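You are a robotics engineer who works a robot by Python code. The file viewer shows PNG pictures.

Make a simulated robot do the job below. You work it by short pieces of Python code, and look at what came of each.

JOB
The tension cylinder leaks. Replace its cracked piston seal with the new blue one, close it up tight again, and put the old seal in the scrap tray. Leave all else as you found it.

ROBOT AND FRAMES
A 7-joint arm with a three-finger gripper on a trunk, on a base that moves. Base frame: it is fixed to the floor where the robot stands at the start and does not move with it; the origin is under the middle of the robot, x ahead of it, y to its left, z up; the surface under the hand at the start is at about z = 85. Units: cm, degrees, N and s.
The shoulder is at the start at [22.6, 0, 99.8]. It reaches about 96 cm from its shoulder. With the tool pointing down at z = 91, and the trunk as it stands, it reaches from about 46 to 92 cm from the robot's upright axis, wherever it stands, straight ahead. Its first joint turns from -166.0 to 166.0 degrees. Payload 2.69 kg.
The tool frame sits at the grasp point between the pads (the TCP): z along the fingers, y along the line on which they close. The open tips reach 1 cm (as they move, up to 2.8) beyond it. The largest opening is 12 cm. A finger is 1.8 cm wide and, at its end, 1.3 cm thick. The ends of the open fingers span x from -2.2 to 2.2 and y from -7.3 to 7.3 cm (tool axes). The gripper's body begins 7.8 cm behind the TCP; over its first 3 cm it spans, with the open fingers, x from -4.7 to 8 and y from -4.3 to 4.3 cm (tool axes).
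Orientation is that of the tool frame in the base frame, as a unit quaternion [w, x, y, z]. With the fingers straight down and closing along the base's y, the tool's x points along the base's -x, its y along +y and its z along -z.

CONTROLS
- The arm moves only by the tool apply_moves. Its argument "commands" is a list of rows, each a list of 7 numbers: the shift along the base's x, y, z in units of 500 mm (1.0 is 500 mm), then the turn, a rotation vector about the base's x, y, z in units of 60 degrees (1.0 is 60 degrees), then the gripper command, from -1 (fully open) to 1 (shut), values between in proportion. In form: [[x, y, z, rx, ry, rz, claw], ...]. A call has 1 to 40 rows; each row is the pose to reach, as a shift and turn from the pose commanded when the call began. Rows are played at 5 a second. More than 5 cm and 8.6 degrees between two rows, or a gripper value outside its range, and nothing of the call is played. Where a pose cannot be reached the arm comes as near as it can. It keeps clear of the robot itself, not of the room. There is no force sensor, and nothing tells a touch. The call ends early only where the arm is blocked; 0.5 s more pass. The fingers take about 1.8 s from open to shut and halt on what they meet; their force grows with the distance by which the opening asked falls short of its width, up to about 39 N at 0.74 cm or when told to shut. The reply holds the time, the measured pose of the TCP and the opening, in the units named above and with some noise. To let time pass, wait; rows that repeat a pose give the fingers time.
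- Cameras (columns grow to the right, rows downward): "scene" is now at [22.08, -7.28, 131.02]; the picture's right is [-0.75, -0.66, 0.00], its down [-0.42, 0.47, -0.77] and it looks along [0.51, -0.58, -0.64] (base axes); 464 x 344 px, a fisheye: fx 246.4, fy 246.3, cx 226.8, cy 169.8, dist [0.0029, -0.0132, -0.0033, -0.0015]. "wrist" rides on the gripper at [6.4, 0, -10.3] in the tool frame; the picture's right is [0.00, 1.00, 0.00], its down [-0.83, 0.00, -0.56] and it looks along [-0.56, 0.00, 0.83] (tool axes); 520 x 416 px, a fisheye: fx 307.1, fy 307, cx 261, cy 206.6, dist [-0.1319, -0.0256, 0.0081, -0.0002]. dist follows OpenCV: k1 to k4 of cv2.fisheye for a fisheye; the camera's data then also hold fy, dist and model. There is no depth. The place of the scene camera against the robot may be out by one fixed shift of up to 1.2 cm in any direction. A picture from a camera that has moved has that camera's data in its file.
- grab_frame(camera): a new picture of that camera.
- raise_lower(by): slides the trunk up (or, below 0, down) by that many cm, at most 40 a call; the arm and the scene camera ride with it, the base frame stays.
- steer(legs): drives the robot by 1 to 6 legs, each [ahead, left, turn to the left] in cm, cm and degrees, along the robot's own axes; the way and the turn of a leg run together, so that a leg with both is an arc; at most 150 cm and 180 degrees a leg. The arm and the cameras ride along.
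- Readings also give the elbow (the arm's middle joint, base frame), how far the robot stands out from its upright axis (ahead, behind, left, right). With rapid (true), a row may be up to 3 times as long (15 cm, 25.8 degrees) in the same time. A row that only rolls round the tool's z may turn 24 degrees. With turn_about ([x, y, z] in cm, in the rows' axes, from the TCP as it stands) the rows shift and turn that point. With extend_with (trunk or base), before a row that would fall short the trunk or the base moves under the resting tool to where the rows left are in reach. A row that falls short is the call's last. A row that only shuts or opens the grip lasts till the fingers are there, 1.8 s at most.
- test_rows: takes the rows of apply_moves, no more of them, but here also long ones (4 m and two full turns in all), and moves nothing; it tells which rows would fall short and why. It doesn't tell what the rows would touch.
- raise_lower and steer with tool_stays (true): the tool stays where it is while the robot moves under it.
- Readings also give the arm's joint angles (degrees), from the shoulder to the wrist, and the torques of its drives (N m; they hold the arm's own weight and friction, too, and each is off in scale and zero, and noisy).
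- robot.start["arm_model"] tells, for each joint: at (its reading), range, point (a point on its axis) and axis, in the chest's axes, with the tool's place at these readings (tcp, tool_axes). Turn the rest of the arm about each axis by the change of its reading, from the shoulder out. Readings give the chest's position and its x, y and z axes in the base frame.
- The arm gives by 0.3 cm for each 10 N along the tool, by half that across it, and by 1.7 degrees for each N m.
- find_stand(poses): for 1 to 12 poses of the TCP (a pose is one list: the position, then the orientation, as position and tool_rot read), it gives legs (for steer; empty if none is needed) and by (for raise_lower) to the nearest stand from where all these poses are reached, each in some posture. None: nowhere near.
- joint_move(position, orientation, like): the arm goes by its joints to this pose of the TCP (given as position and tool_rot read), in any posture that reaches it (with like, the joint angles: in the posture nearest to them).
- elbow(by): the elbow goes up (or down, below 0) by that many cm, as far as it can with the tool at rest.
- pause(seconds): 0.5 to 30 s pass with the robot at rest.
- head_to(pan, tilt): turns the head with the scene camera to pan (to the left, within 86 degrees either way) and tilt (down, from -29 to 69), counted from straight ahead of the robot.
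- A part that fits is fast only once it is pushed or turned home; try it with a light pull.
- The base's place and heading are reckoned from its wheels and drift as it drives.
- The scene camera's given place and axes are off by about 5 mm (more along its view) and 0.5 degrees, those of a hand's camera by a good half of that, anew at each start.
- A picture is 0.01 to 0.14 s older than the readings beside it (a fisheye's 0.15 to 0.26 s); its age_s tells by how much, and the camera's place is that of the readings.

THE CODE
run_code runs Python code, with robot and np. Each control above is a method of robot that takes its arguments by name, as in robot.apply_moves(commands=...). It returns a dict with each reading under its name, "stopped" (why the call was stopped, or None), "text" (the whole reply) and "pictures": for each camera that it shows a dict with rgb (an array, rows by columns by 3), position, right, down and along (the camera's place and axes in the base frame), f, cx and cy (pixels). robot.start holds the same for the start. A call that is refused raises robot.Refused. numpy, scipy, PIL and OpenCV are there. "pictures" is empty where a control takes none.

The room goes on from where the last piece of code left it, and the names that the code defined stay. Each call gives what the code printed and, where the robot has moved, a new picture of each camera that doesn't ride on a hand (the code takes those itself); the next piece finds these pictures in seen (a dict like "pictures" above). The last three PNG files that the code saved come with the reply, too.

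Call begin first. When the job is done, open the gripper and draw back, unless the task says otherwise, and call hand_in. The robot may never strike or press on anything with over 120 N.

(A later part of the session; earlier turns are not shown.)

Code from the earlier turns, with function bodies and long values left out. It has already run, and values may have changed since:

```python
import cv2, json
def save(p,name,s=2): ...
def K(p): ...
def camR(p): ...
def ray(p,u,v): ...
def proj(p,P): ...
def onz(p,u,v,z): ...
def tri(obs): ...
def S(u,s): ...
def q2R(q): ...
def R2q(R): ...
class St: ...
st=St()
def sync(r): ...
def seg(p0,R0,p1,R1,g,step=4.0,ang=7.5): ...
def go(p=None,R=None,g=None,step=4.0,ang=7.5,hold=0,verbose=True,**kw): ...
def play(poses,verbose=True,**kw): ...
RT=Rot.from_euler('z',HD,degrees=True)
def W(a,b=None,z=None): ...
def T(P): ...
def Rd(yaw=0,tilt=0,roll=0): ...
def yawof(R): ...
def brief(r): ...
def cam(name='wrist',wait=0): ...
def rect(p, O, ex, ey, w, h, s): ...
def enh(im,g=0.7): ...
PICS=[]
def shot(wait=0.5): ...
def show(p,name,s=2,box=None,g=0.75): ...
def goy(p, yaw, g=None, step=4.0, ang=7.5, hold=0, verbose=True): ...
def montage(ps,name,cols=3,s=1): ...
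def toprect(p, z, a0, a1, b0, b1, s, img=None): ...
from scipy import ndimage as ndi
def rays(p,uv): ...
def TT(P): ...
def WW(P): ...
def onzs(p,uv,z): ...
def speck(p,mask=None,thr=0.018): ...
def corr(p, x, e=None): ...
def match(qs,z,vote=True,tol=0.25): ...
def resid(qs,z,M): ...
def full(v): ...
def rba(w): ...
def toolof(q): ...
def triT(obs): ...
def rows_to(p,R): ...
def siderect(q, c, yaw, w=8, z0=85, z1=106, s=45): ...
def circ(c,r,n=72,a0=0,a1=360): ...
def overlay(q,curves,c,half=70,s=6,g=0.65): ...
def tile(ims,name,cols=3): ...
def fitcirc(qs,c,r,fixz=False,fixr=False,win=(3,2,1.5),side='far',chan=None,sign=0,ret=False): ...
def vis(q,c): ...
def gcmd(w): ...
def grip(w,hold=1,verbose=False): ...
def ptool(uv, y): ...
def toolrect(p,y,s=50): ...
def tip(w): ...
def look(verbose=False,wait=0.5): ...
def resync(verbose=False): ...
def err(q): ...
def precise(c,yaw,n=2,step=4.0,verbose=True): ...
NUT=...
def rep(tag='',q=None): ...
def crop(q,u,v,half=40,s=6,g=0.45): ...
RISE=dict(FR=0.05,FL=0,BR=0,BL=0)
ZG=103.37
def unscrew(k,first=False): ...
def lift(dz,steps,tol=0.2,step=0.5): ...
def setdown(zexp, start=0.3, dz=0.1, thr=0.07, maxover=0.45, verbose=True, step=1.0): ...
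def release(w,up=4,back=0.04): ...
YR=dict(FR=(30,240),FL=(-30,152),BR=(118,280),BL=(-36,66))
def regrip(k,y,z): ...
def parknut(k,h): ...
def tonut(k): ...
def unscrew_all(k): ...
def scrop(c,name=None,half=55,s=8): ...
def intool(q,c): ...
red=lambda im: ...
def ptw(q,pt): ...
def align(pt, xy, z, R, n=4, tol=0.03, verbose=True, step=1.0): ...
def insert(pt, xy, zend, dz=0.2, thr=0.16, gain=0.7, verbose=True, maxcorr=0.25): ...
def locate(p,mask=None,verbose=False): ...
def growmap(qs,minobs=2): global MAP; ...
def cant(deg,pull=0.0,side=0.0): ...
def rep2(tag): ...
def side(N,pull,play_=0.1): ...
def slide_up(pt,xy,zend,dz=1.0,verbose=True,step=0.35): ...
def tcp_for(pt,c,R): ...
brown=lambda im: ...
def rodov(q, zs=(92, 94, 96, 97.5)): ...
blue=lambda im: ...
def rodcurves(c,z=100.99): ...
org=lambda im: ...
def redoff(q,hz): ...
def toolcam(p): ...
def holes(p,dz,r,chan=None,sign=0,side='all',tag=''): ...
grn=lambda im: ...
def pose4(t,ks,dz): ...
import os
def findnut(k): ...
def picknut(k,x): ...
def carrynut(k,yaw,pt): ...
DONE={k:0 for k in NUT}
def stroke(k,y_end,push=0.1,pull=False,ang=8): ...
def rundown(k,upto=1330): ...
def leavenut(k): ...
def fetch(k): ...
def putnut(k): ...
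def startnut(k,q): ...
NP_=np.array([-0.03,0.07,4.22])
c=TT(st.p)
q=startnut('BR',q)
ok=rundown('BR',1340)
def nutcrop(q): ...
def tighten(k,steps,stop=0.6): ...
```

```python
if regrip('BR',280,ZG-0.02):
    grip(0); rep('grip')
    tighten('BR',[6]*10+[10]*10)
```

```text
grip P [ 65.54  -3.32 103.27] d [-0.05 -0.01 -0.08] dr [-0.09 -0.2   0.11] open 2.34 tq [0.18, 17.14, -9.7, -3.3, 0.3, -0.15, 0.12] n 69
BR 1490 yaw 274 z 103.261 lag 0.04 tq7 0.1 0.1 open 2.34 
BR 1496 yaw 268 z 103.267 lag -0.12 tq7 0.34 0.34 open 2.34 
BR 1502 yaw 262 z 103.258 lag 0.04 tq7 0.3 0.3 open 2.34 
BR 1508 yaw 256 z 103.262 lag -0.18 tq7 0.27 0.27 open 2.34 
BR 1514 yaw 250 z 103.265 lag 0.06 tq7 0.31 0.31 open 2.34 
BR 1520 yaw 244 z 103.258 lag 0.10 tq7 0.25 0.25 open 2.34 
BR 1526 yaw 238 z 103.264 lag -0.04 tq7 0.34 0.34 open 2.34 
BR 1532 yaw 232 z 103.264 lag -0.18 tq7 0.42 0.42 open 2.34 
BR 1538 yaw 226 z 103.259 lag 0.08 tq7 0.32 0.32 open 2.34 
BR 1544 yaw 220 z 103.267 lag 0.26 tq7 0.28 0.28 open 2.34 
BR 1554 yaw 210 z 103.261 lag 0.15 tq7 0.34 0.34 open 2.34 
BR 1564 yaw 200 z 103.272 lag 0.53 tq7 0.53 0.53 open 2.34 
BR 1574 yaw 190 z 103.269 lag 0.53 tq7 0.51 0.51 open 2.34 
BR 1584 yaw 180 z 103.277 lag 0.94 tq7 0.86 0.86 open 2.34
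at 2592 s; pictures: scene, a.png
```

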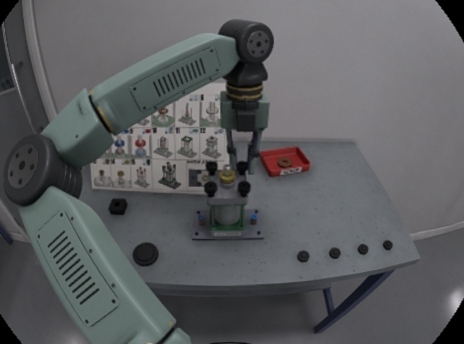

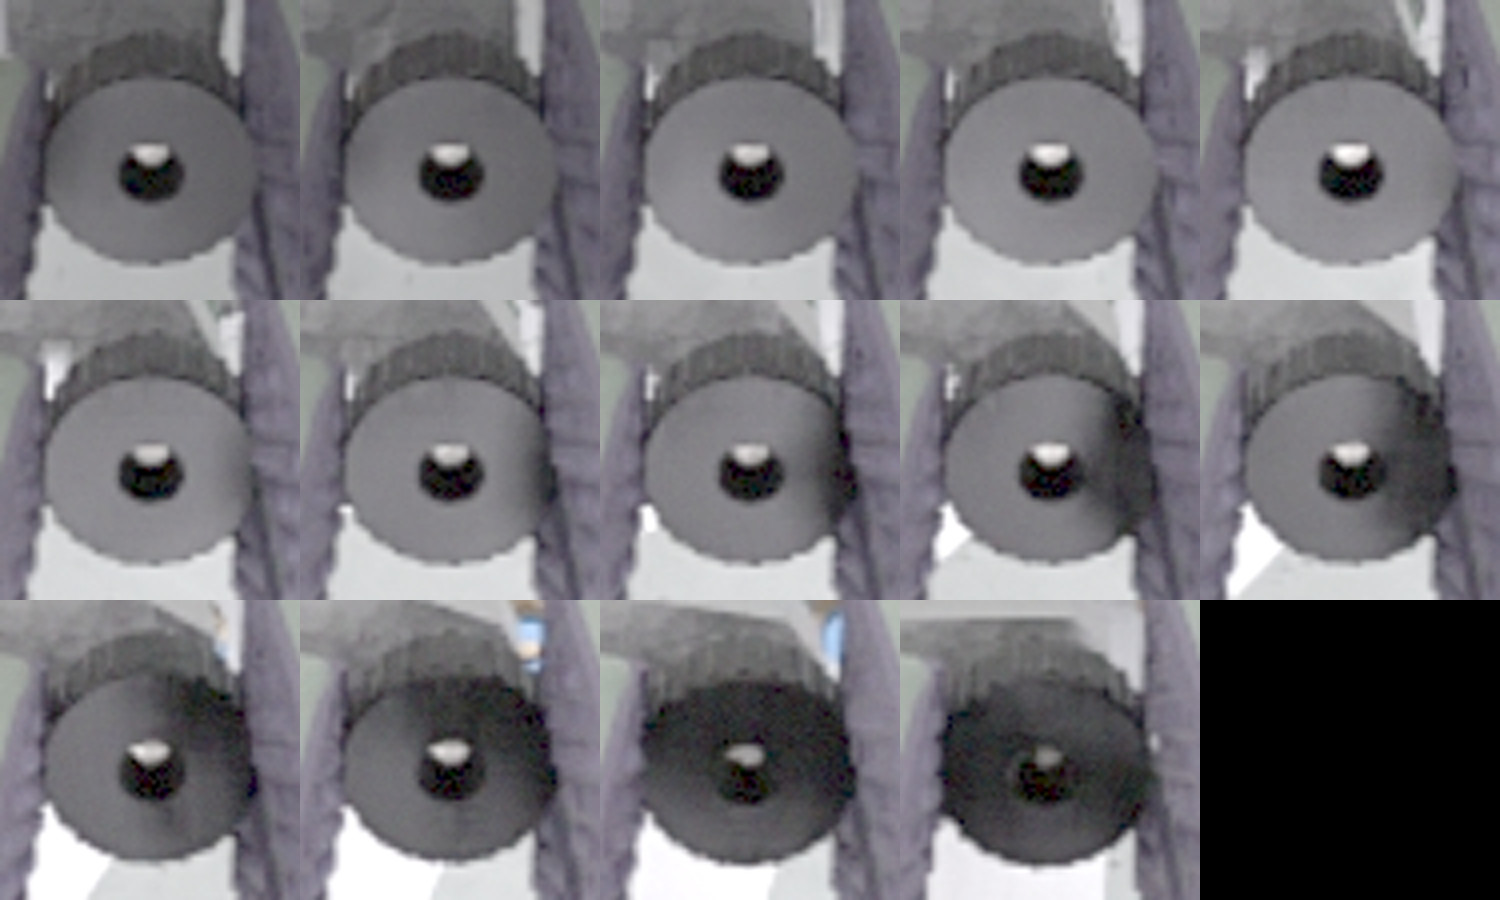

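```python
def leavenut2(k):
    grip(3.0); goy(W(*NUT[k],105.5),st.yaw,step=1.0,verbose=False); goy(W(*NUT[k],108.5),st.yaw,step=2.0,verbose=False); return st.ok
def tonut2(k,y):
    c=NUT[k]; goy(W(*c,108.5),y,ang=10,verbose=False)
    if not st.ok: print(st.last['stopped']); return False
    precise((*c,ZG+1.7),y,step=1.5,verbose=False); q=precise((*c,ZG-0.02),y,step=0.8)
    return q is not None and np.linalg.norm(q['P']-[*c,ZG])<0.25
leavenut2('BR')
if tonut2('FL',152):
    grip(0); rep('grip'); tighten('FL',[40,30,20,20,10,10,10,10,10,10,10],stop=0.55)
```

```text
Traceback (most recent call last):
  File "code119", line 9, in <module>
    if tonut2('FL',152):
       ~~~~~~^^^^^^^^^^
  File "code119", line 4, in tonut2
    c=NUT[k]; goy(W(*c,108.5),y,ang=10,verbose=False)
              ~~~^^^^^^^^^^^^^^^^^^^^^^^^^^^^^^^^^^^^
  File "code9", line 16, in goy
    r=play(poses[i:i+k],verbose=False)
  File "code4", line 8, in play
    r=robot.apply_moves(commands=rows,**kw); st.last=r
Refused: row 1 steps farther than a row can; nothing moved
at 2595 s; pictures: scene
```

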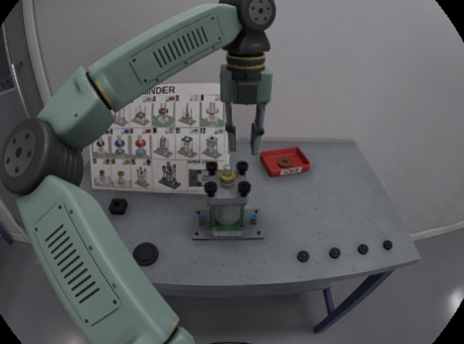

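```python
def tonut2(k,y):
    c=NUT[k]; goy(W(*c,108.5),y,verbose=False)
    if not st.ok: print(st.last['stopped']); return False
    precise((*c,ZG+1.7),y,step=1.5,verbose=False); q=precise((*c,ZG-0.02),y,step=0.8)
    return q is not None and np.linalg.norm(q['P']-[*c,ZG])<0.25
print(TT(st.p),st.yaw); rep()
if tonut2('FL',152):
    grip(0); rep('grip'); tighten('FL',[40,30,20,20,10,10,10,10,10,10,10],stop=0.55)
```

```text
[ 65.58  -3.31 108.5 ] 180
 P [ 65.39  -3.43 108.44] d [-0.19 -0.12 -0.06] dr [-0.32  0.16 -0.06] open 2.97 tq [0.13, 18.36, -9.36, -2.53, 0.15, -0.05, -0.02] n 135
at [ 59.04   2.96 103.37] off [-0.08 -0.07  0.02] rot [ 0.21  0.17 -0.19] n 74 j [-68, 108, 62, 116, 60, 105, -28]
grip P [ 59.11   3.09 103.36] d [-0.01  0.06  0.01] dr [ 0.36  0.06 -0.1 ] open 2.34 tq [0.81, 16.96, -9.84, -2.13, -1.05, -0.57, -0.01] n 88
FL 1370 yaw 112 z 103.340 lag 0.60 tq7 0.3 0.3 open 2.34 
FL 1400 yaw 82 z 103.348 lag 0.43 tq7 0.32 0.32 open 2.34 
FL 1420 yaw 62 z 103.339 lag 0.09 tq7 0.3 0.3 open 2.34 
FL 1440 yaw 42 z 103.336 lag 0.11 tq7 0.33 0.33 open 2.34 
FL 1450 yaw 32 z 103.341 lag 0.03 tq7 0.29 0.29 open 2.34 
FL 1460 yaw 22 z 103.326 lag 0.21 tq7 0.28 0.28 open 2.34 
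FL 1470 yaw 12 z 103.322 lag 0.40 tq7 0.36 0.36 open 2.34 
FL 1480 yaw 2 z 103.328 lag 0.15 tq7 0.09 0.09 open 2.34 
FL 1490 yaw -8 z 103.318 lag 0.40 tq7 0.33 0.33 open 2.34 
FL 1500 yaw -18 z 103.315 lag 0.22 tq7 0.34 0.34 open 2.34 
FL 1510 yaw -28 z 103.311 lag 0.52 tq7 0.4 0.4 open 2.34
at 2624 s; pictures: scene, a.png
```

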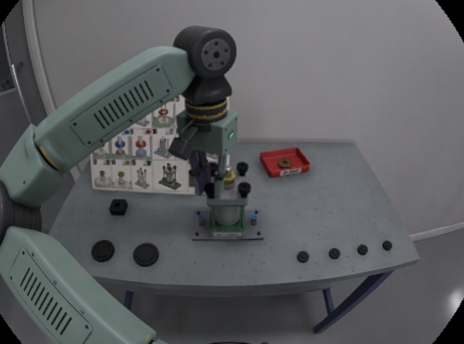

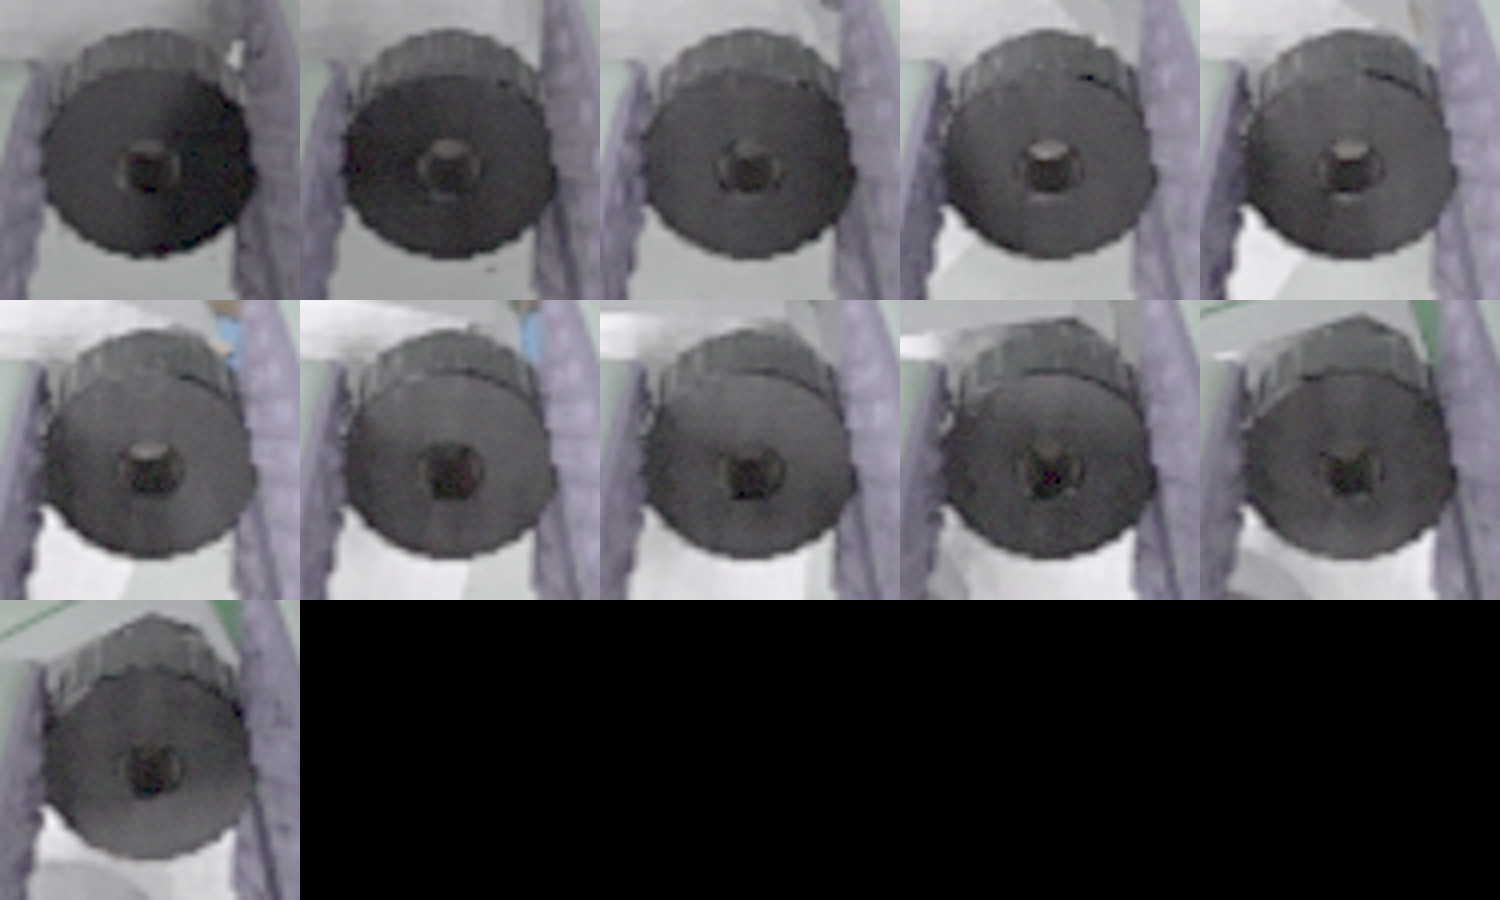

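```python
if regrip('FL',140,ZG-0.02):
    grip(0); rep('grip'); tighten('FL',[8]*18,stop=0.65)
```

```text
grip P [ 59.1    3.05 103.32] d [-0.02  0.02 -0.03] dr [-0.38  0.29 -0.03] open 2.33 tq [-0.32, 15.72, -9.36, -3.52, 0.51, 0.12, 0.02] n 76
FL 1518 yaw 132 z 103.317 lag 0.40 tq7 0.34 0.34 open 2.28 
FL 1526 yaw 124 z 103.312 lag -0.01 tq7 0.37 0.37 open 2.33 
FL 1534 yaw 116 z 103.309 lag 0.56 tq7 0.37 0.37 open 2.33 
FL 1542 yaw 108 z 103.325 lag 0.55 tq7 0.49 0.49 open 2.33 
FL 1550 yaw 100 z 103.328 lag 0.40 tq7 0.51 0.51 open 2.33 
FL 1558 yaw 92 z 103.337 lag 0.54 tq7 0.31 0.31 open 2.33 
FL 1566 yaw 84 z 103.340 lag 0.36 tq7 0.5 0.5 open 2.33 
FL 1574 yaw 76 z 103.351 lag 0.71 tq7 0.71 0.71 open 2.33
at 2644 s; pictures: scene, a.png
```

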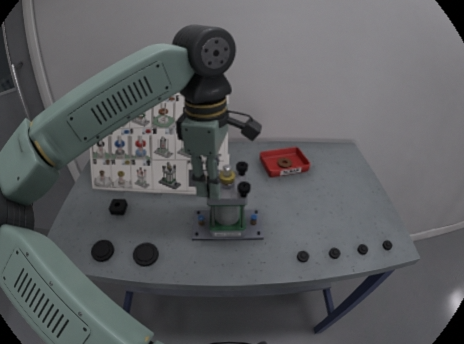

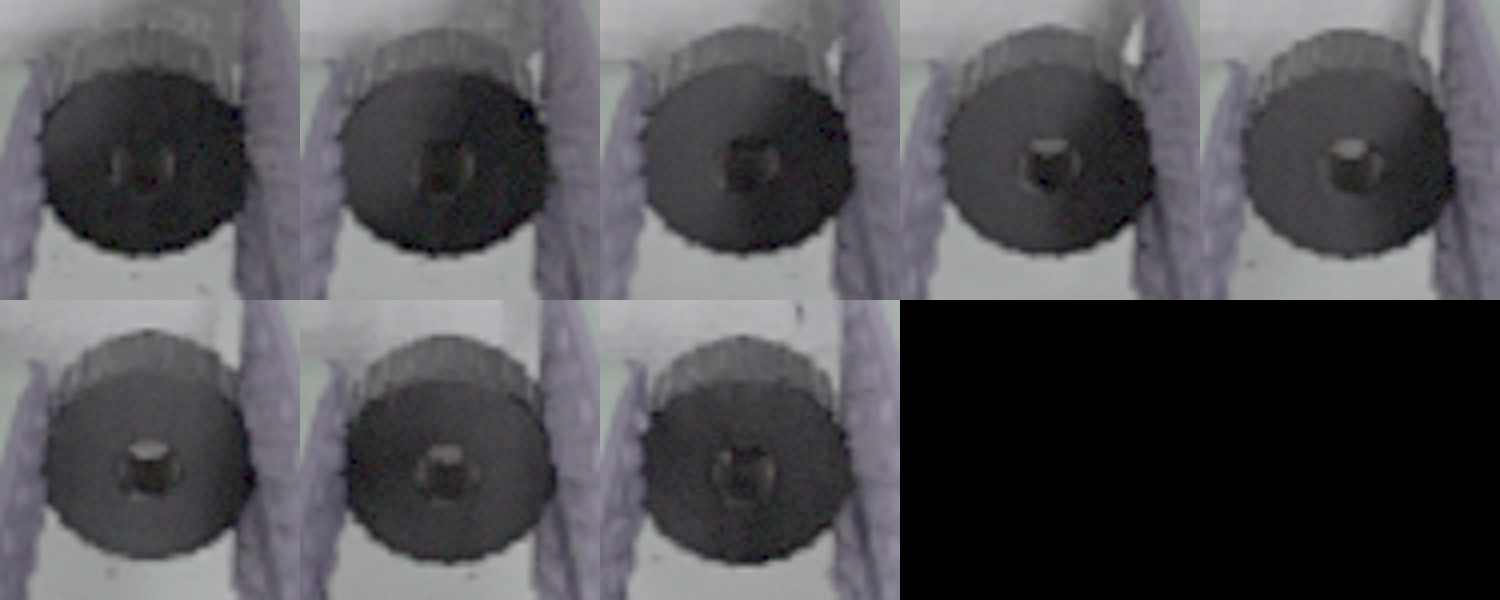

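```python
leavenut2('FL')
if tonut2('FR',240):
    grip(0); rep('grip'); tighten('FR',[40,30,20,20,10,10,10,10,10,10,10,10,10,10],stop=0.65)
    if abs(st.last['joint torques'][6])<=0.65:
        os.replace('a.png','b.png')
        if regrip('FR',200,ZG-0.02):
            grip(0); rep('grip'); tighten('FR',[8]*15,stop=0.65)
```

```text
at [ 59.2   -3.35 103.34] off [ 0.01  0.03 -0.01] rot [-0.01 -0.13 -0.11] n 91 j [-62, 114, 65, 116, 57, 99, -123]
grip P [ 59.24  -3.36 103.34] d [ 0.05  0.02 -0.01] dr [-0.01 -0.03 -0.16] open 2.33 tq [-0.66, 15.73, -9.37, -3.45, 0.01, 0.26, -0.01] n 96
FR 1360 yaw 200 z 103.317 lag 0.01 tq7 0.05 0.05 open 2.3 
FR 1390 yaw 170 z 103.289 lag -0.24 tq7 0.1 0.1 open 2.3 
FR 1410 yaw 150 z 103.278 lag -0.23 tq7 0.09 0.09 open 2.3 
FR 1430 yaw 130 z 103.296 lag -0.26 tq7 0.05 0.05 open 2.3 
FR 1440 yaw 120 z 103.300 lag 0.07 tq7 0.01 0.01 open 2.3 
FR 1450 yaw 110 z 103.289 lag -0.12 tq7 0.13 0.13 open 2.3 
FR 1460 yaw 100 z 103.295 lag -0.16 tq7 -0.05 -0.05 open 2.3 
FR 1470 yaw 90 z 103.291 lag -0.15 tq7 0.12 0.12 open 2.3 
FR 1480 yaw 80 z 103.295 lag -0.12 tq7 0.15 0.15 open 2.3 
FR 1490 yaw 70 z 103.288 lag 0.05 tq7 0.17 0.17 open 2.3 
FR 1500 yaw 60 z 103.284 lag -0.19 tq7 0.17 0.17 open 2.3 
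FR 1510 yaw 50 z 103.290 lag -0.12 tq7 0.21 0.21 open 2.3 
FR 1520 yaw 40 z 103.285 lag 0.01 tq7 0.3 0.3 open 2.3 
FR 1530 yaw 30 z 103.279 lag 0.18 tq7 0.1 0.1 open 2.3 
grip P [ 59.13  -3.34 103.29] d [-0.06  0.03 -0.06] dr [ 0.07  0.24 -0.35] open 2.32 tq [0.41, 15.76, -9.81, -3.19, -0.07, -0.77, 0.03] n 132
FR 1538 yaw 192 z 103.293 lag -0.09 tq7 0.33 0.33 open 2.32 
FR 1546 yaw 184 z 103.282 lag 0.13 tq7 0.23 0.23 open 2.32 
FR 1554 yaw 176 z 103.271 lag 0.10 tq7 0.23 0.23 open 2.32 
FR 1562 yaw 168 z 103.260 lag 0.20 tq7 0.25 0.25 open 2.32 
FR 1570 yaw 160 z 103.266 lag 0.16 tq7 0.29 0.29 open 2.32 
FR 1578 yaw 152 z 103.250 lag 0.19 tq7 0.34 0.34 open 2.32 
FR 1586 yaw 144 z 103.268 lag -0.07 tq7 0.35 0.35 open 2.32 
FR 1594 yaw 136 z 103.261 lag 0.26 tq7 0.33 0.33 open 2.32 
FR 1602 yaw 128 z 103.255 lag -0.02 tq7 0.38 0.38 open 2.32 
FR 1610 yaw 120 z 103.260 lag 0.01 tq7 0.48 0.48 open 2.32 
FR 1618 yaw 112 z 103.281 lag -0.12 tq7 0.45 0.45 open 2.32 
FR 1626 yaw 104 z 103.263 lag 0.07 tq7 0.29 0.29 open 2.32 
FR 1634 yaw 96 z 103.277 lag -0.04 tq7 0.45 0.45 open 2.32 
FR 1642 yaw 88 z 103.269 lag -0.09 tq7 0.35 0.35 open 2.32 
FR 1650 yaw 80 z 103.269 lag 0.02 tq7 0.38 0.38 open 2.32
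at 2711 s; pictures: scene, b.png, a.png
```

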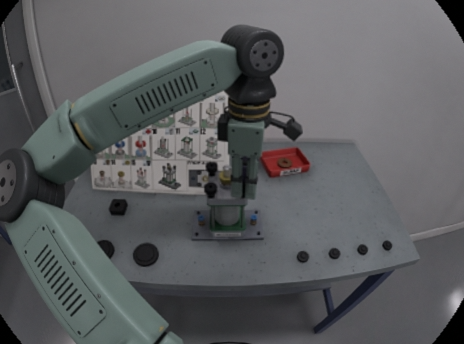

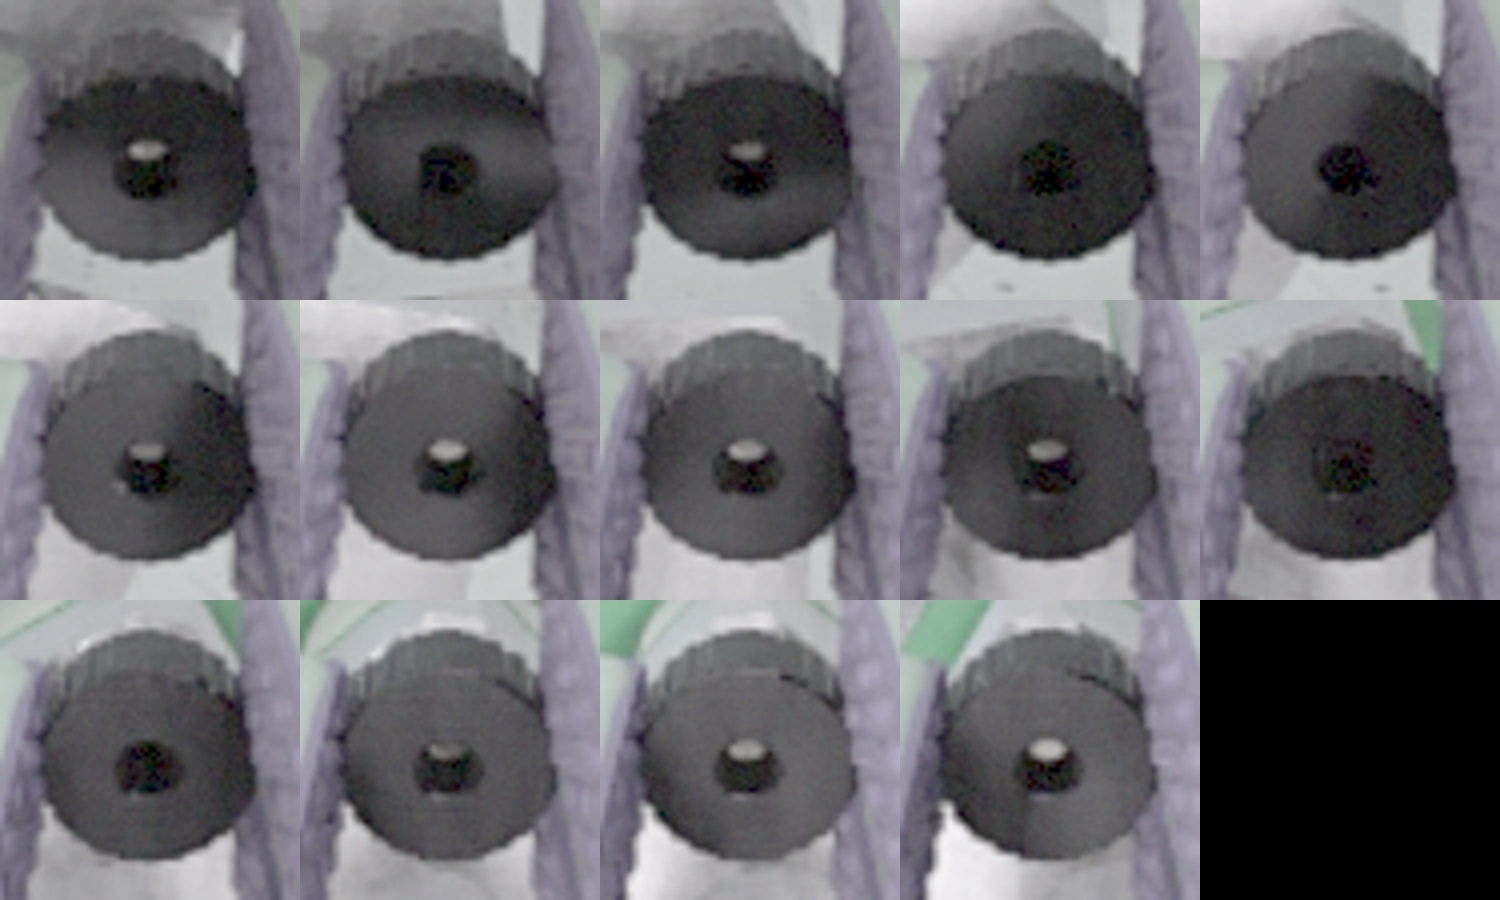

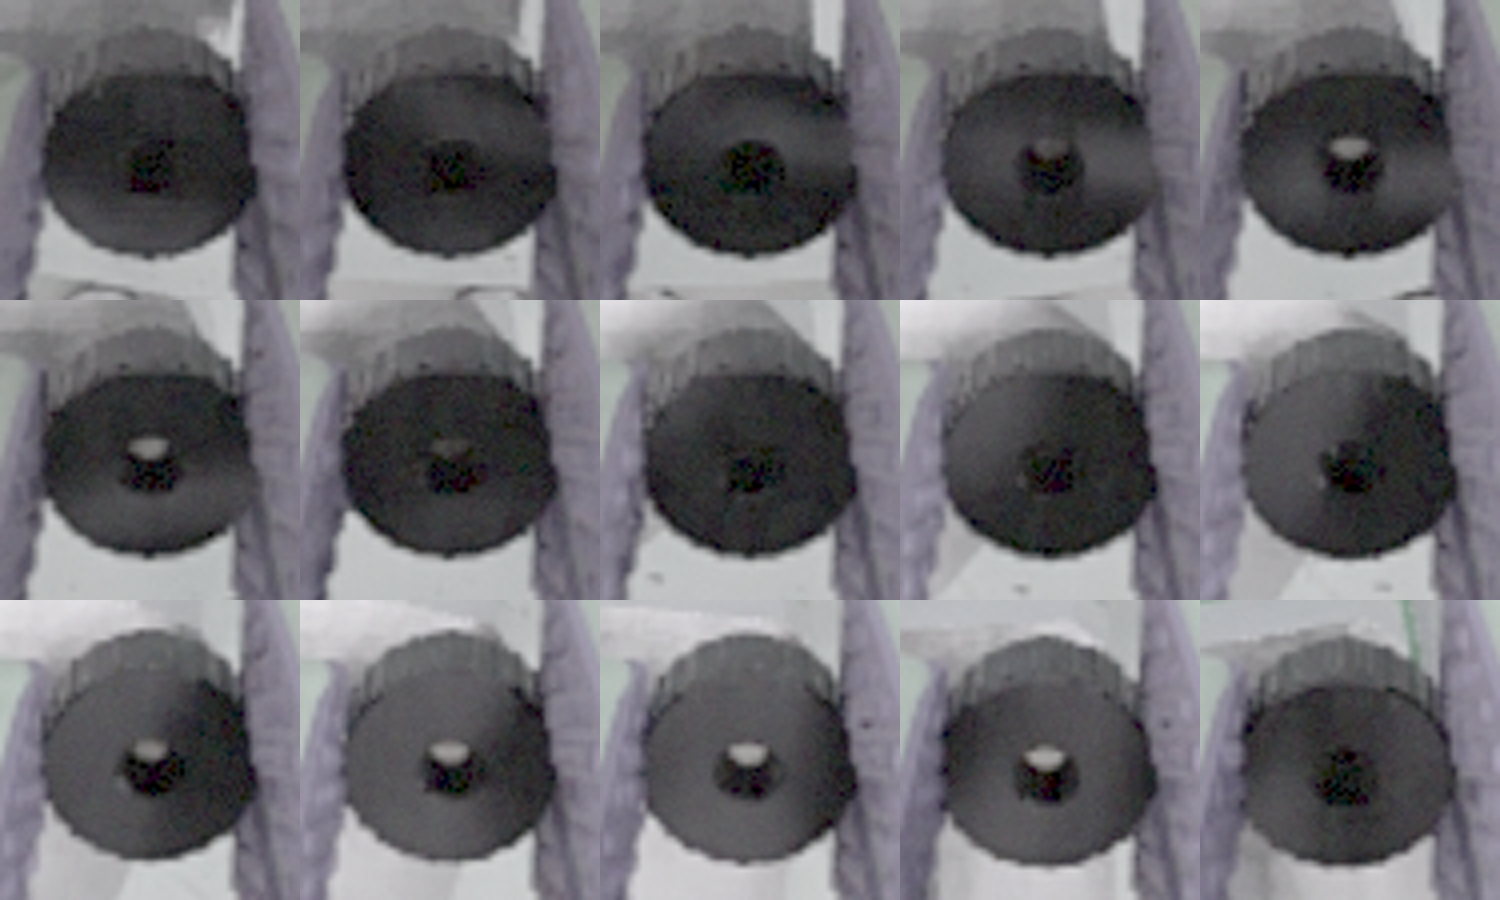

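```python
def knurl(p,N=None,ret=False):
    q=toolcam(p); c=np.array([0,0,100-1.7])+RT.inv().apply(Rd(0).apply([0,0.05,0]))
    im=ndi.gaussian_filter(np.asarray(p['rgb']).astype(float).mean(2),0.4)
    th=np.radians(np.arange(-52,52.1,1.0))   # far side (tool -x = +a at yaw 0)
    rs=np.arange(1.0,1.6,0.01); R_=[]
    for t in th:
        P=c+np.c_[rs*np.cos(t),rs*np.sin(t),0*rs]; uv=proj(q,WW(P))
        pr=ndi.map_coordinates(im,[uv[:,1],uv[:,0]],order=3); g=np.gradient(ndi.gaussian_filter1d(pr,2)); w=np.clip(g-0.4*g.max(),0,None)
        R_.append((rs*w).sum()/w.sum())
    R_=np.array(R_); A=np.c_[np.ones_like(th),np.cos(th),np.sin(th),np.cos(2*th),np.sin(2*th)]; co=np.linalg.lstsq(A,R_,rcond=None)[0]; res=R_-A@co
    c1=np.linalg.lstsq(A[:,1:3],R_-1.25,rcond=None)[0]
    if N is None: return res,th
    # angles about the nut's own centre
    X=R_*np.cos(th)-c1[0]; Y=R_*np.sin(th)-c1[1]; t2=np.arctan2(Y,X)
    z=(res*np.exp(-1j*N*t2)*np.hanning(len(th))).sum()/np.hanning(len(th)).sum()*2
    return np.degrees(-np.angle(z))/N,abs(z),c1
Ns=np.arange(12,45); sp=np.zeros(len(Ns))
for p_ in PICS[-15:]:
    res,th=knurl(p_); sp+=[abs((res*np.hanning(len(th))*np.exp(-1j*N*th)).sum()) for N in Ns]
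print(dict(zip(Ns.tolist(),np.round(sp,1).tolist())))
NK=int(Ns[sp.argmax()]); print(NK)
for p_ in PICS[-33:]:
    ph,am,c1=knurl(p_,24); print(p_['id'],'yaw %.0f'%yawof(p_['tR']),'open',p_['open'],'phase %.1f amp %.3f'%(ph,am),c1)
```

```text
{12: 2.9, 13: 2.9, 14: 2.9, 15: 2.8, 16: 2.8, 17: 2.7, 18: 2.6, 19: 2.6, 20: 2.6, 21: 2.8, 22: 3.2, 23: 3.5, 24: 3.6, 25: 3.4, 26: 2.9, 27: 2.4, 28: 1.7, 29: 1.2, 30: 0.8, 31: 0.8, 32: 1.0, 33: 1.2, 34: 1.3, 35: 1.2, 36: 1.1, 37: 0.9, 38: 0.8, 39: 0.7, 40: 0.8, 41: 0.8, 42: 0.9, 43: 0.9, 44: 0.9}
24
1325 yaw -120 open 2.33 phase 1.3 amp 0.012 [ 0.07 -0.02]
1326 yaw -160 open 2.3 phase 1.4 amp 0.016 [ 0.03 -0.  ]
1327 yaw 170 open 2.3 phase 1.5 amp 0.016 [ 0.02 -0.  ]
1328 yaw 150 open 2.3 phase 1.3 amp 0.016 [0.02 0.  ]
1329 yaw 130 open 2.3 phase 1.5 amp 0.016 [ 0.02 -0.  ]
1330 yaw 120 open 2.3 phase 1.6 amp 0.016 [ 0.02 -0.  ]
1331 yaw 110 open 2.3 phase 1.5 amp 0.015 [ 0.02 -0.  ]
1332 yaw 100 open 2.3 phase 1.5 amp 0.012 [0.02 0.  ]
1333 yaw 90 open 2.3 phase 2.1 amp 0.012 [ 0.02 -0.  ]
1334 yaw 80 open 2.3 phase 1.9 amp 0.011 [0.01 0.01]
1335 yaw 70 open 2.3 phase 1.9 amp 0.010 [0.01 0.01]
1336 yaw 60 open 2.3 phase 2.5 amp 0.007 [ 0.02 -0.  ]
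1337 yaw 50 open 2.3 phase 1.6 amp 0.014 [0.02 0.01]
1338 yaw 40 open 2.3 phase 1.1 amp 0.017 [0.02 0.01]
1339 yaw 30 open 2.3 phase 1.2 amp 0.003 [0.02 0.04]
code123:9: RuntimeWarning: invalid value encountered in scalar divide
  R_.append((rs*w).sum()/w.sum())
1340 yaw -160 open 3.0 phase nan amp nan [nan nan]
1341 yaw -160 open 3.0 phase -2.2 amp 0.015 [-0.04  0.04]
1342 yaw -160 open 2.32 phase -2.5 amp 0.011 [-0.03  0.02]
1343 yaw -168 open 2.32 phase -2.3 amp 0.011 [-0.03  0.03]
1344 yaw -176 open 2.32 phase -2.1 amp 0.009 [-0.03  0.03]
1345 yaw 176 open 2.32 phase -2.0 amp 0.010 [-0.03  0.03]
1346 yaw 168 open 2.32 phase -1.4 amp 0.011 [-0.03  0.03]
1347 yaw 160 open 2.32 phase -1.4 amp 0.012 [-0.03  0.03]
1348 yaw 152 open 2.32 phase -1.5 amp 0.010 [-0.03  0.03]
1349 yaw 144 open 2.32 phase -1.7 amp 0.010 [-0.03  0.03]
1350 yaw 136 open 2.32 phase -1.5 amp 0.008 [-0.02  0.03]
1351 yaw 128 open 2.32 phase -0.1 amp 0.005 [-0.01  0.03]
1352 yaw 120 open 2.32 phase -0.8 amp 0.004 [-0.    0.04]
1353 yaw 112 open 2.32 phase 0.8 amp 0.009 [0.01 0.03]
1354 yaw 104 open 2.32 phase 4.4 amp 0.010 [0.03 0.03]
1355 yaw 96 open 2.32 phase -3.2 amp 0.012 [0.05 0.  ]
1356 yaw 88 open 2.32 phase 2.3 amp 0.012 [ 0.11 -0.01]
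1357 yaw 80 open 2.32 phase 4.1 amp 0.010 [ 0.11 -0.03]
at 2711 s; pictures: none, as the robot has not moved
```

```python
def tighten(k,steps,stop=0.7,slipstop=12):
    ims=[]; q=look(); ph0=knurl(PICS[-1],24)[0]; slip=0; why='steps'
    for dy in steps:
        if st.yaw-dy<YR[k][0]: why='range'; break
        goy(None,st.yaw-dy,ang=4,verbose=False)
        q=look(); DONE[k]+=dy; d,dr=err(q); tq=st.last['joint torques'][6]; st.q=q
        ph,am,c1=knurl(PICS[-1],24)
        dp=(ph-ph0+4)%15-4 if np.isfinite(ph) and np.isfinite(ph0) else 0; slip+=dp; ph0=ph
        print(k,DONE[k],'yaw',round(st.yaw),'z %.3f'%q['P'][2],'lag %.2f'%dr[2],'tq7',tq,'open',q['open'],'slip %.1f amp %.3f'%(slip,am),c1,'' if st.ok else st.last['stopped'])
        ims.append(nutcrop(q))
        if abs(tq)>stop or not st.ok: why='torque'; break
        if slip>slipstop and tq>0.3: why='slip'; break
    if ims: tile(ims,'a.png',5)
    return why
leavenut2('FR')
if tonut2('BL',66):
    grip(0); rep('grip'); why=tighten('BL',[30,20,20,10,10,10]); print(why)
    for i in range(3):
        if why in('torque','slip'): break
        if not regrip('BL',66,ZG-0.03): break
        grip(0); why=tighten('BL',[8]*12); print(why)
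```

```text
at [ 65.52   3.06 103.41] off [-0.01 -0.03  0.06] rot [ 0.03  0.32 -0.17] n 63 j [-60, 107, 66, 105, 66, 107, 63]
grip P [ 65.57   3.   103.39] d [ 0.05 -0.09  0.04] dr [ 0.03  0.2  -0.15] open 2.29 tq [-0.6, 19.3, -10.11, -2.08, -0.38, 0.84, 0.05] n 64
BL 1362 yaw 36 z 103.396 lag -0.23 tq7 0.1 open 2.29 slip 3.3 amp 0.022 [ 0.05 -0.02] 
BL 1382 yaw 16 z 103.385 lag -0.25 tq7 0.18 open 2.29 slip 11.5 amp 0.022 [0.04 0.06] 
BL 1402 yaw -4 z 103.383 lag 0.04 tq7 0.21 open 2.29 slip 17.3 amp 0.015 [0.02 0.02] 
BL 1412 yaw -14 z 103.379 lag -0.34 tq7 0.1 open 2.29 slip 16.4 amp 0.012 [0.01 0.03] 
BL 1422 yaw -24 z 103.377 lag -0.34 tq7 0.21 open 2.29 slip 16.5 amp 0.011 [0.01 0.03] 
BL 1432 yaw -34 z 103.367 lag -0.10 tq7 0.21 open 2.29 slip 17.7 amp 0.011 [0.   0.04] 
steps
BL 1440 yaw 58 z 103.339 lag -0.04 tq7 0.17 open 2.31 slip 0.4 amp 0.015 [ 0.02 -0.03] 
BL 1448 yaw 50 z 103.328 lag 0.04 tq7 0.27 open 2.31 slip -0.8 amp 0.014 [-0.01  0.02] 
BL 1456 yaw 42 z 103.332 lag 0.06 tq7 0.26 open 2.31 slip 0.4 amp 0.014 [-0.01  0.01] 
BL 1464 yaw 34 z 103.331 lag -0.00 tq7 0.26 open 2.31 slip 3.5 amp 0.030 [ 0.04 -0.06] 
BL 1472 yaw 26 z 103.324 lag -0.11 tq7 0.24 open 2.31 slip 13.4 amp 0.016 [0.02 0.03] 
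BL 1480 yaw 18 z 103.328 lag -0.13 tq7 0.33 open 2.31 slip 14.2 amp 0.032 [0.02 0.05] 
slip
at 2750 s; pictures: scene, a.png
```

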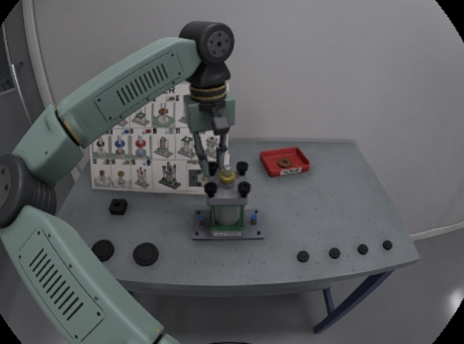

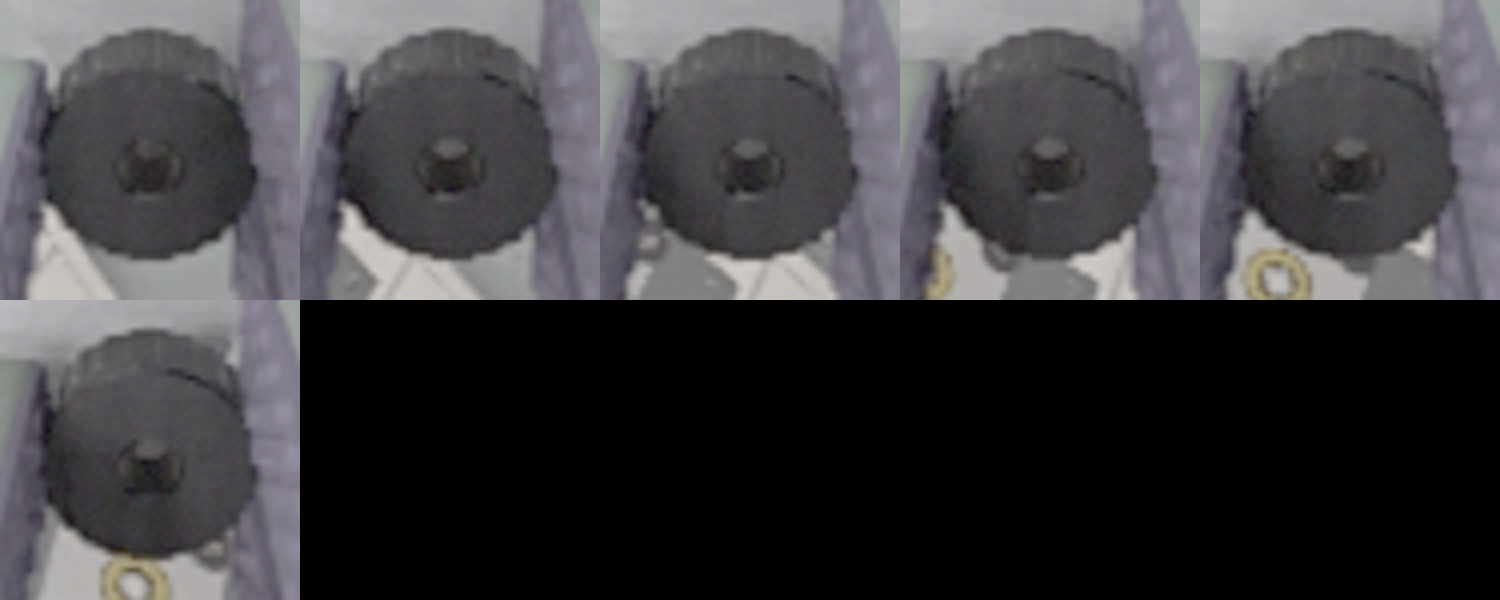

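```python
why=tighten('BL',[8]*6,slipstop=999); print(why); os.replace('a.png','b.png')
if why!='torque' and regrip('BL',66,ZG-0.03):
    grip(0); why=tighten('BL',[8]*12,slipstop=999); print(why)
```

```text
BL 1488 yaw 10 z 103.315 lag -0.03 tq7 0.26 open 2.31 slip 10.9 amp 0.011 [-0.    0.03] 
BL 1496 yaw 2 z 103.317 lag 0.02 tq7 0.26 open 2.31 slip 18.7 amp 0.015 [-0.   -0.04] 
BL 1504 yaw -6 z 103.317 lag -0.03 tq7 0.33 open 2.31 slip 20.1 amp 0.025 [-0.02  0.02] 
BL 1512 yaw -14 z 103.317 lag 0.02 tq7 0.29 open 2.31 slip 30.3 amp 0.013 [-0.03  0.02] 
BL 1520 yaw -22 z 103.317 lag 0.19 tq7 0.41 open 2.31 slip 31.3 amp 0.017 [-0.03  0.03] 
BL 1528 yaw -30 z 103.322 lag -0.04 tq7 0.47 open 2.31 slip 31.4 amp 0.016 [-0.03  0.03] 
steps
BL 1536 yaw 58 z 103.289 lag 0.36 tq7 0.41 open 2.32 slip 8.4 amp 0.009 [ 0.02 -0.07] 
BL 1544 yaw 50 z 103.292 lag 0.63 tq7 0.41 open 2.32 slip 10.4 amp 0.024 [0.02 0.04] 
BL 1552 yaw 42 z 103.291 lag 0.48 tq7 0.44 open 2.32 slip 18.6 amp 0.014 [0.04 0.03] 
BL 1560 yaw 34 z 103.290 lag 0.63 tq7 0.3 open 2.32 slip 19.1 amp 0.004 [ 0.11 -0.04] 
BL 1568 yaw 26 z 103.292 lag 0.96 tq7 0.81 open 2.32 slip 19.4 amp 0.027 [ 0.13 -0.06] 
torque
at 2771 s; pictures: scene, b.png, a.png
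```

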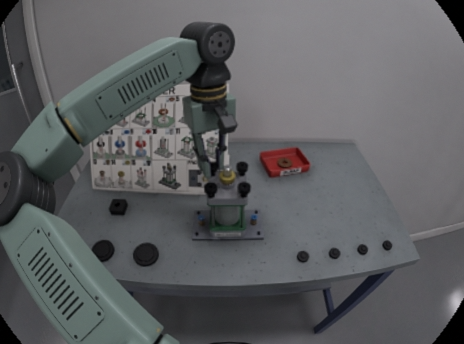

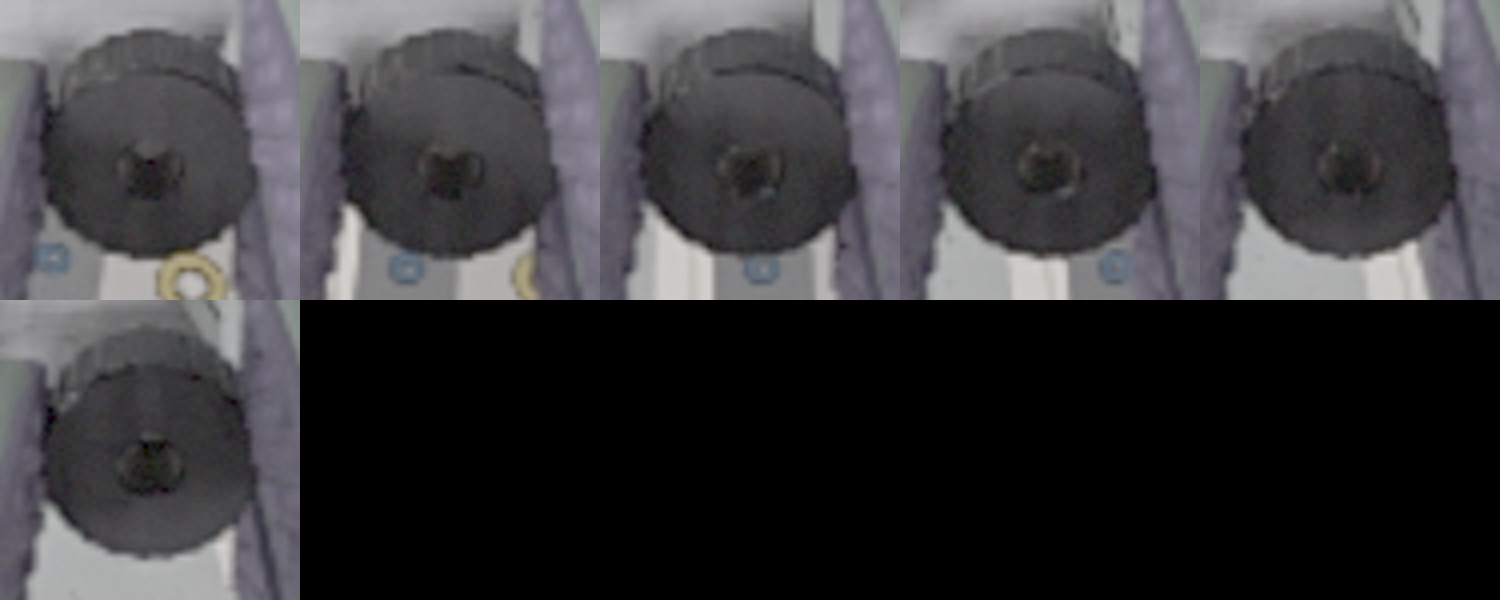

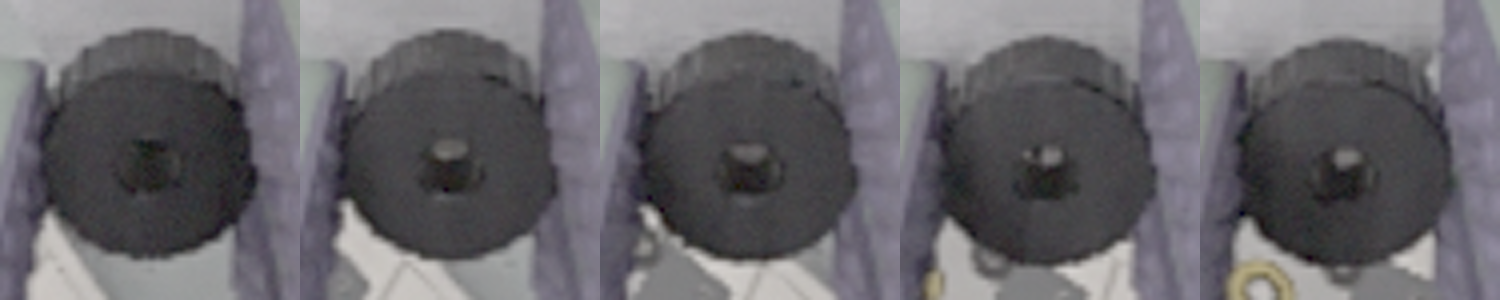

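```python
leavenut2('BL')
for k,y in [('BR',250),('FL',130),('FR',200)]:
    if not tonut2(k,y): print('not there'); break
    grip(0); why=tighten(k,[6]*10,slipstop=999); print(why); os.replace('a.png','t%s.png'%k)
    leavenut2(k)
```

```text
at [ 65.54  -3.34 103.35] off [-0.05 -0.03 -0.  ] rot [-0.43 -0.29 -0.08] n 81 j [-56, 114, 71, 105, 61, 99, -126]
BR 1590 yaw 244 z 103.342 lag 0.87 tq7 0.45 open 2.33 slip 6.4 amp 0.009 [0.01 0.03] 
BR 1596 yaw 238 z 103.337 lag 0.88 tq7 0.57 open 2.33 slip 11.4 amp 0.018 [0.03 0.02] 
BR 1602 yaw 232 z 103.334 lag 1.01 tq7 0.42 open 2.33 slip 18.4 amp 0.014 [ 0.07 -0.03] 
BR 1608 yaw 226 z 103.340 lag 1.14 tq7 0.87 open 2.33 slip 23.6 amp 0.012 [ 0.08 -0.07] 
torque
at [ 59.15   3.06 103.31] off [ 0.03  0.03 -0.04] rot [ 0.26  0.07 -0.15] n 64 j [-68, 107, 62, 116, 61, 106, -7]
FL 1580 yaw 124 z 103.300 lag 0.81 tq7 0.52 open 2.33 slip 5.5 amp 0.014 [ 0.07 -0.04] 
FL 1586 yaw 118 z 103.318 lag 1.01 tq7 0.85 open 2.37 slip 10.2 amp 0.011 [ 0.06 -0.06] 
torque
at [ 59.18  -3.38 103.35] off [-0. -0.  0.] rot [ 0.33  0.2  -0.16] n 136 j [-62, 114, 65, 116, 57, 99, -83]
FR 1656 yaw 194 z 103.335 lag 0.04 tq7 0.45 open 2.32 slip 5.3 amp 0.009 [-0.06  0.02] 
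FR 1662 yaw 188 z 103.321 lag 0.36 tq7 0.37 open 2.32 slip 8.7 amp 0.009 [-0.03  0.03] 
FR 1668 yaw 182 z 103.323 lag 0.43 tq7 0.45 open 2.32 slip 14.8 amp 0.010 [-0.01  0.02] 
FR 1674 yaw 176 z 103.314 lag 0.07 tq7 0.38 open 2.32 slip 20.4 amp 0.009 [0.01 0.01] 
FR 1680 yaw 170 z 103.307 lag 0.15 tq7 0.41 open 2.32 slip 24.7 amp 0.011 [ 0.06 -0.01] 
FR 1686 yaw 164 z 103.314 lag 0.44 tq7 0.44 open 2.32 slip 29.6 amp 0.010 [ 0.08 -0.04] 
FR 1692 yaw 158 z 103.304 lag 0.33 tq7 0.56 open 2.29 slip 32.0 amp 0.009 [ 0.08 -0.05] 
FR 1698 yaw 152 z 103.287 lag 0.24 tq7 0.47 open 2.32 slip 32.8 amp 0.011 [ 0.08 -0.05] 
FR 1704 yaw 146 z 103.302 lag 0.36 tq7 0.61 open 2.32 slip 33.3 amp 0.012 [ 0.08 -0.05] 
FR 1710 yaw 140 z 103.299 lag 0.47 tq7 0.68 open 2.32 slip 33.4 amp 0.012 [ 0.08 -0.05] 
steps
at 2839 s; pictures: scene, tBR.png, tFL.png, tFR.png
```

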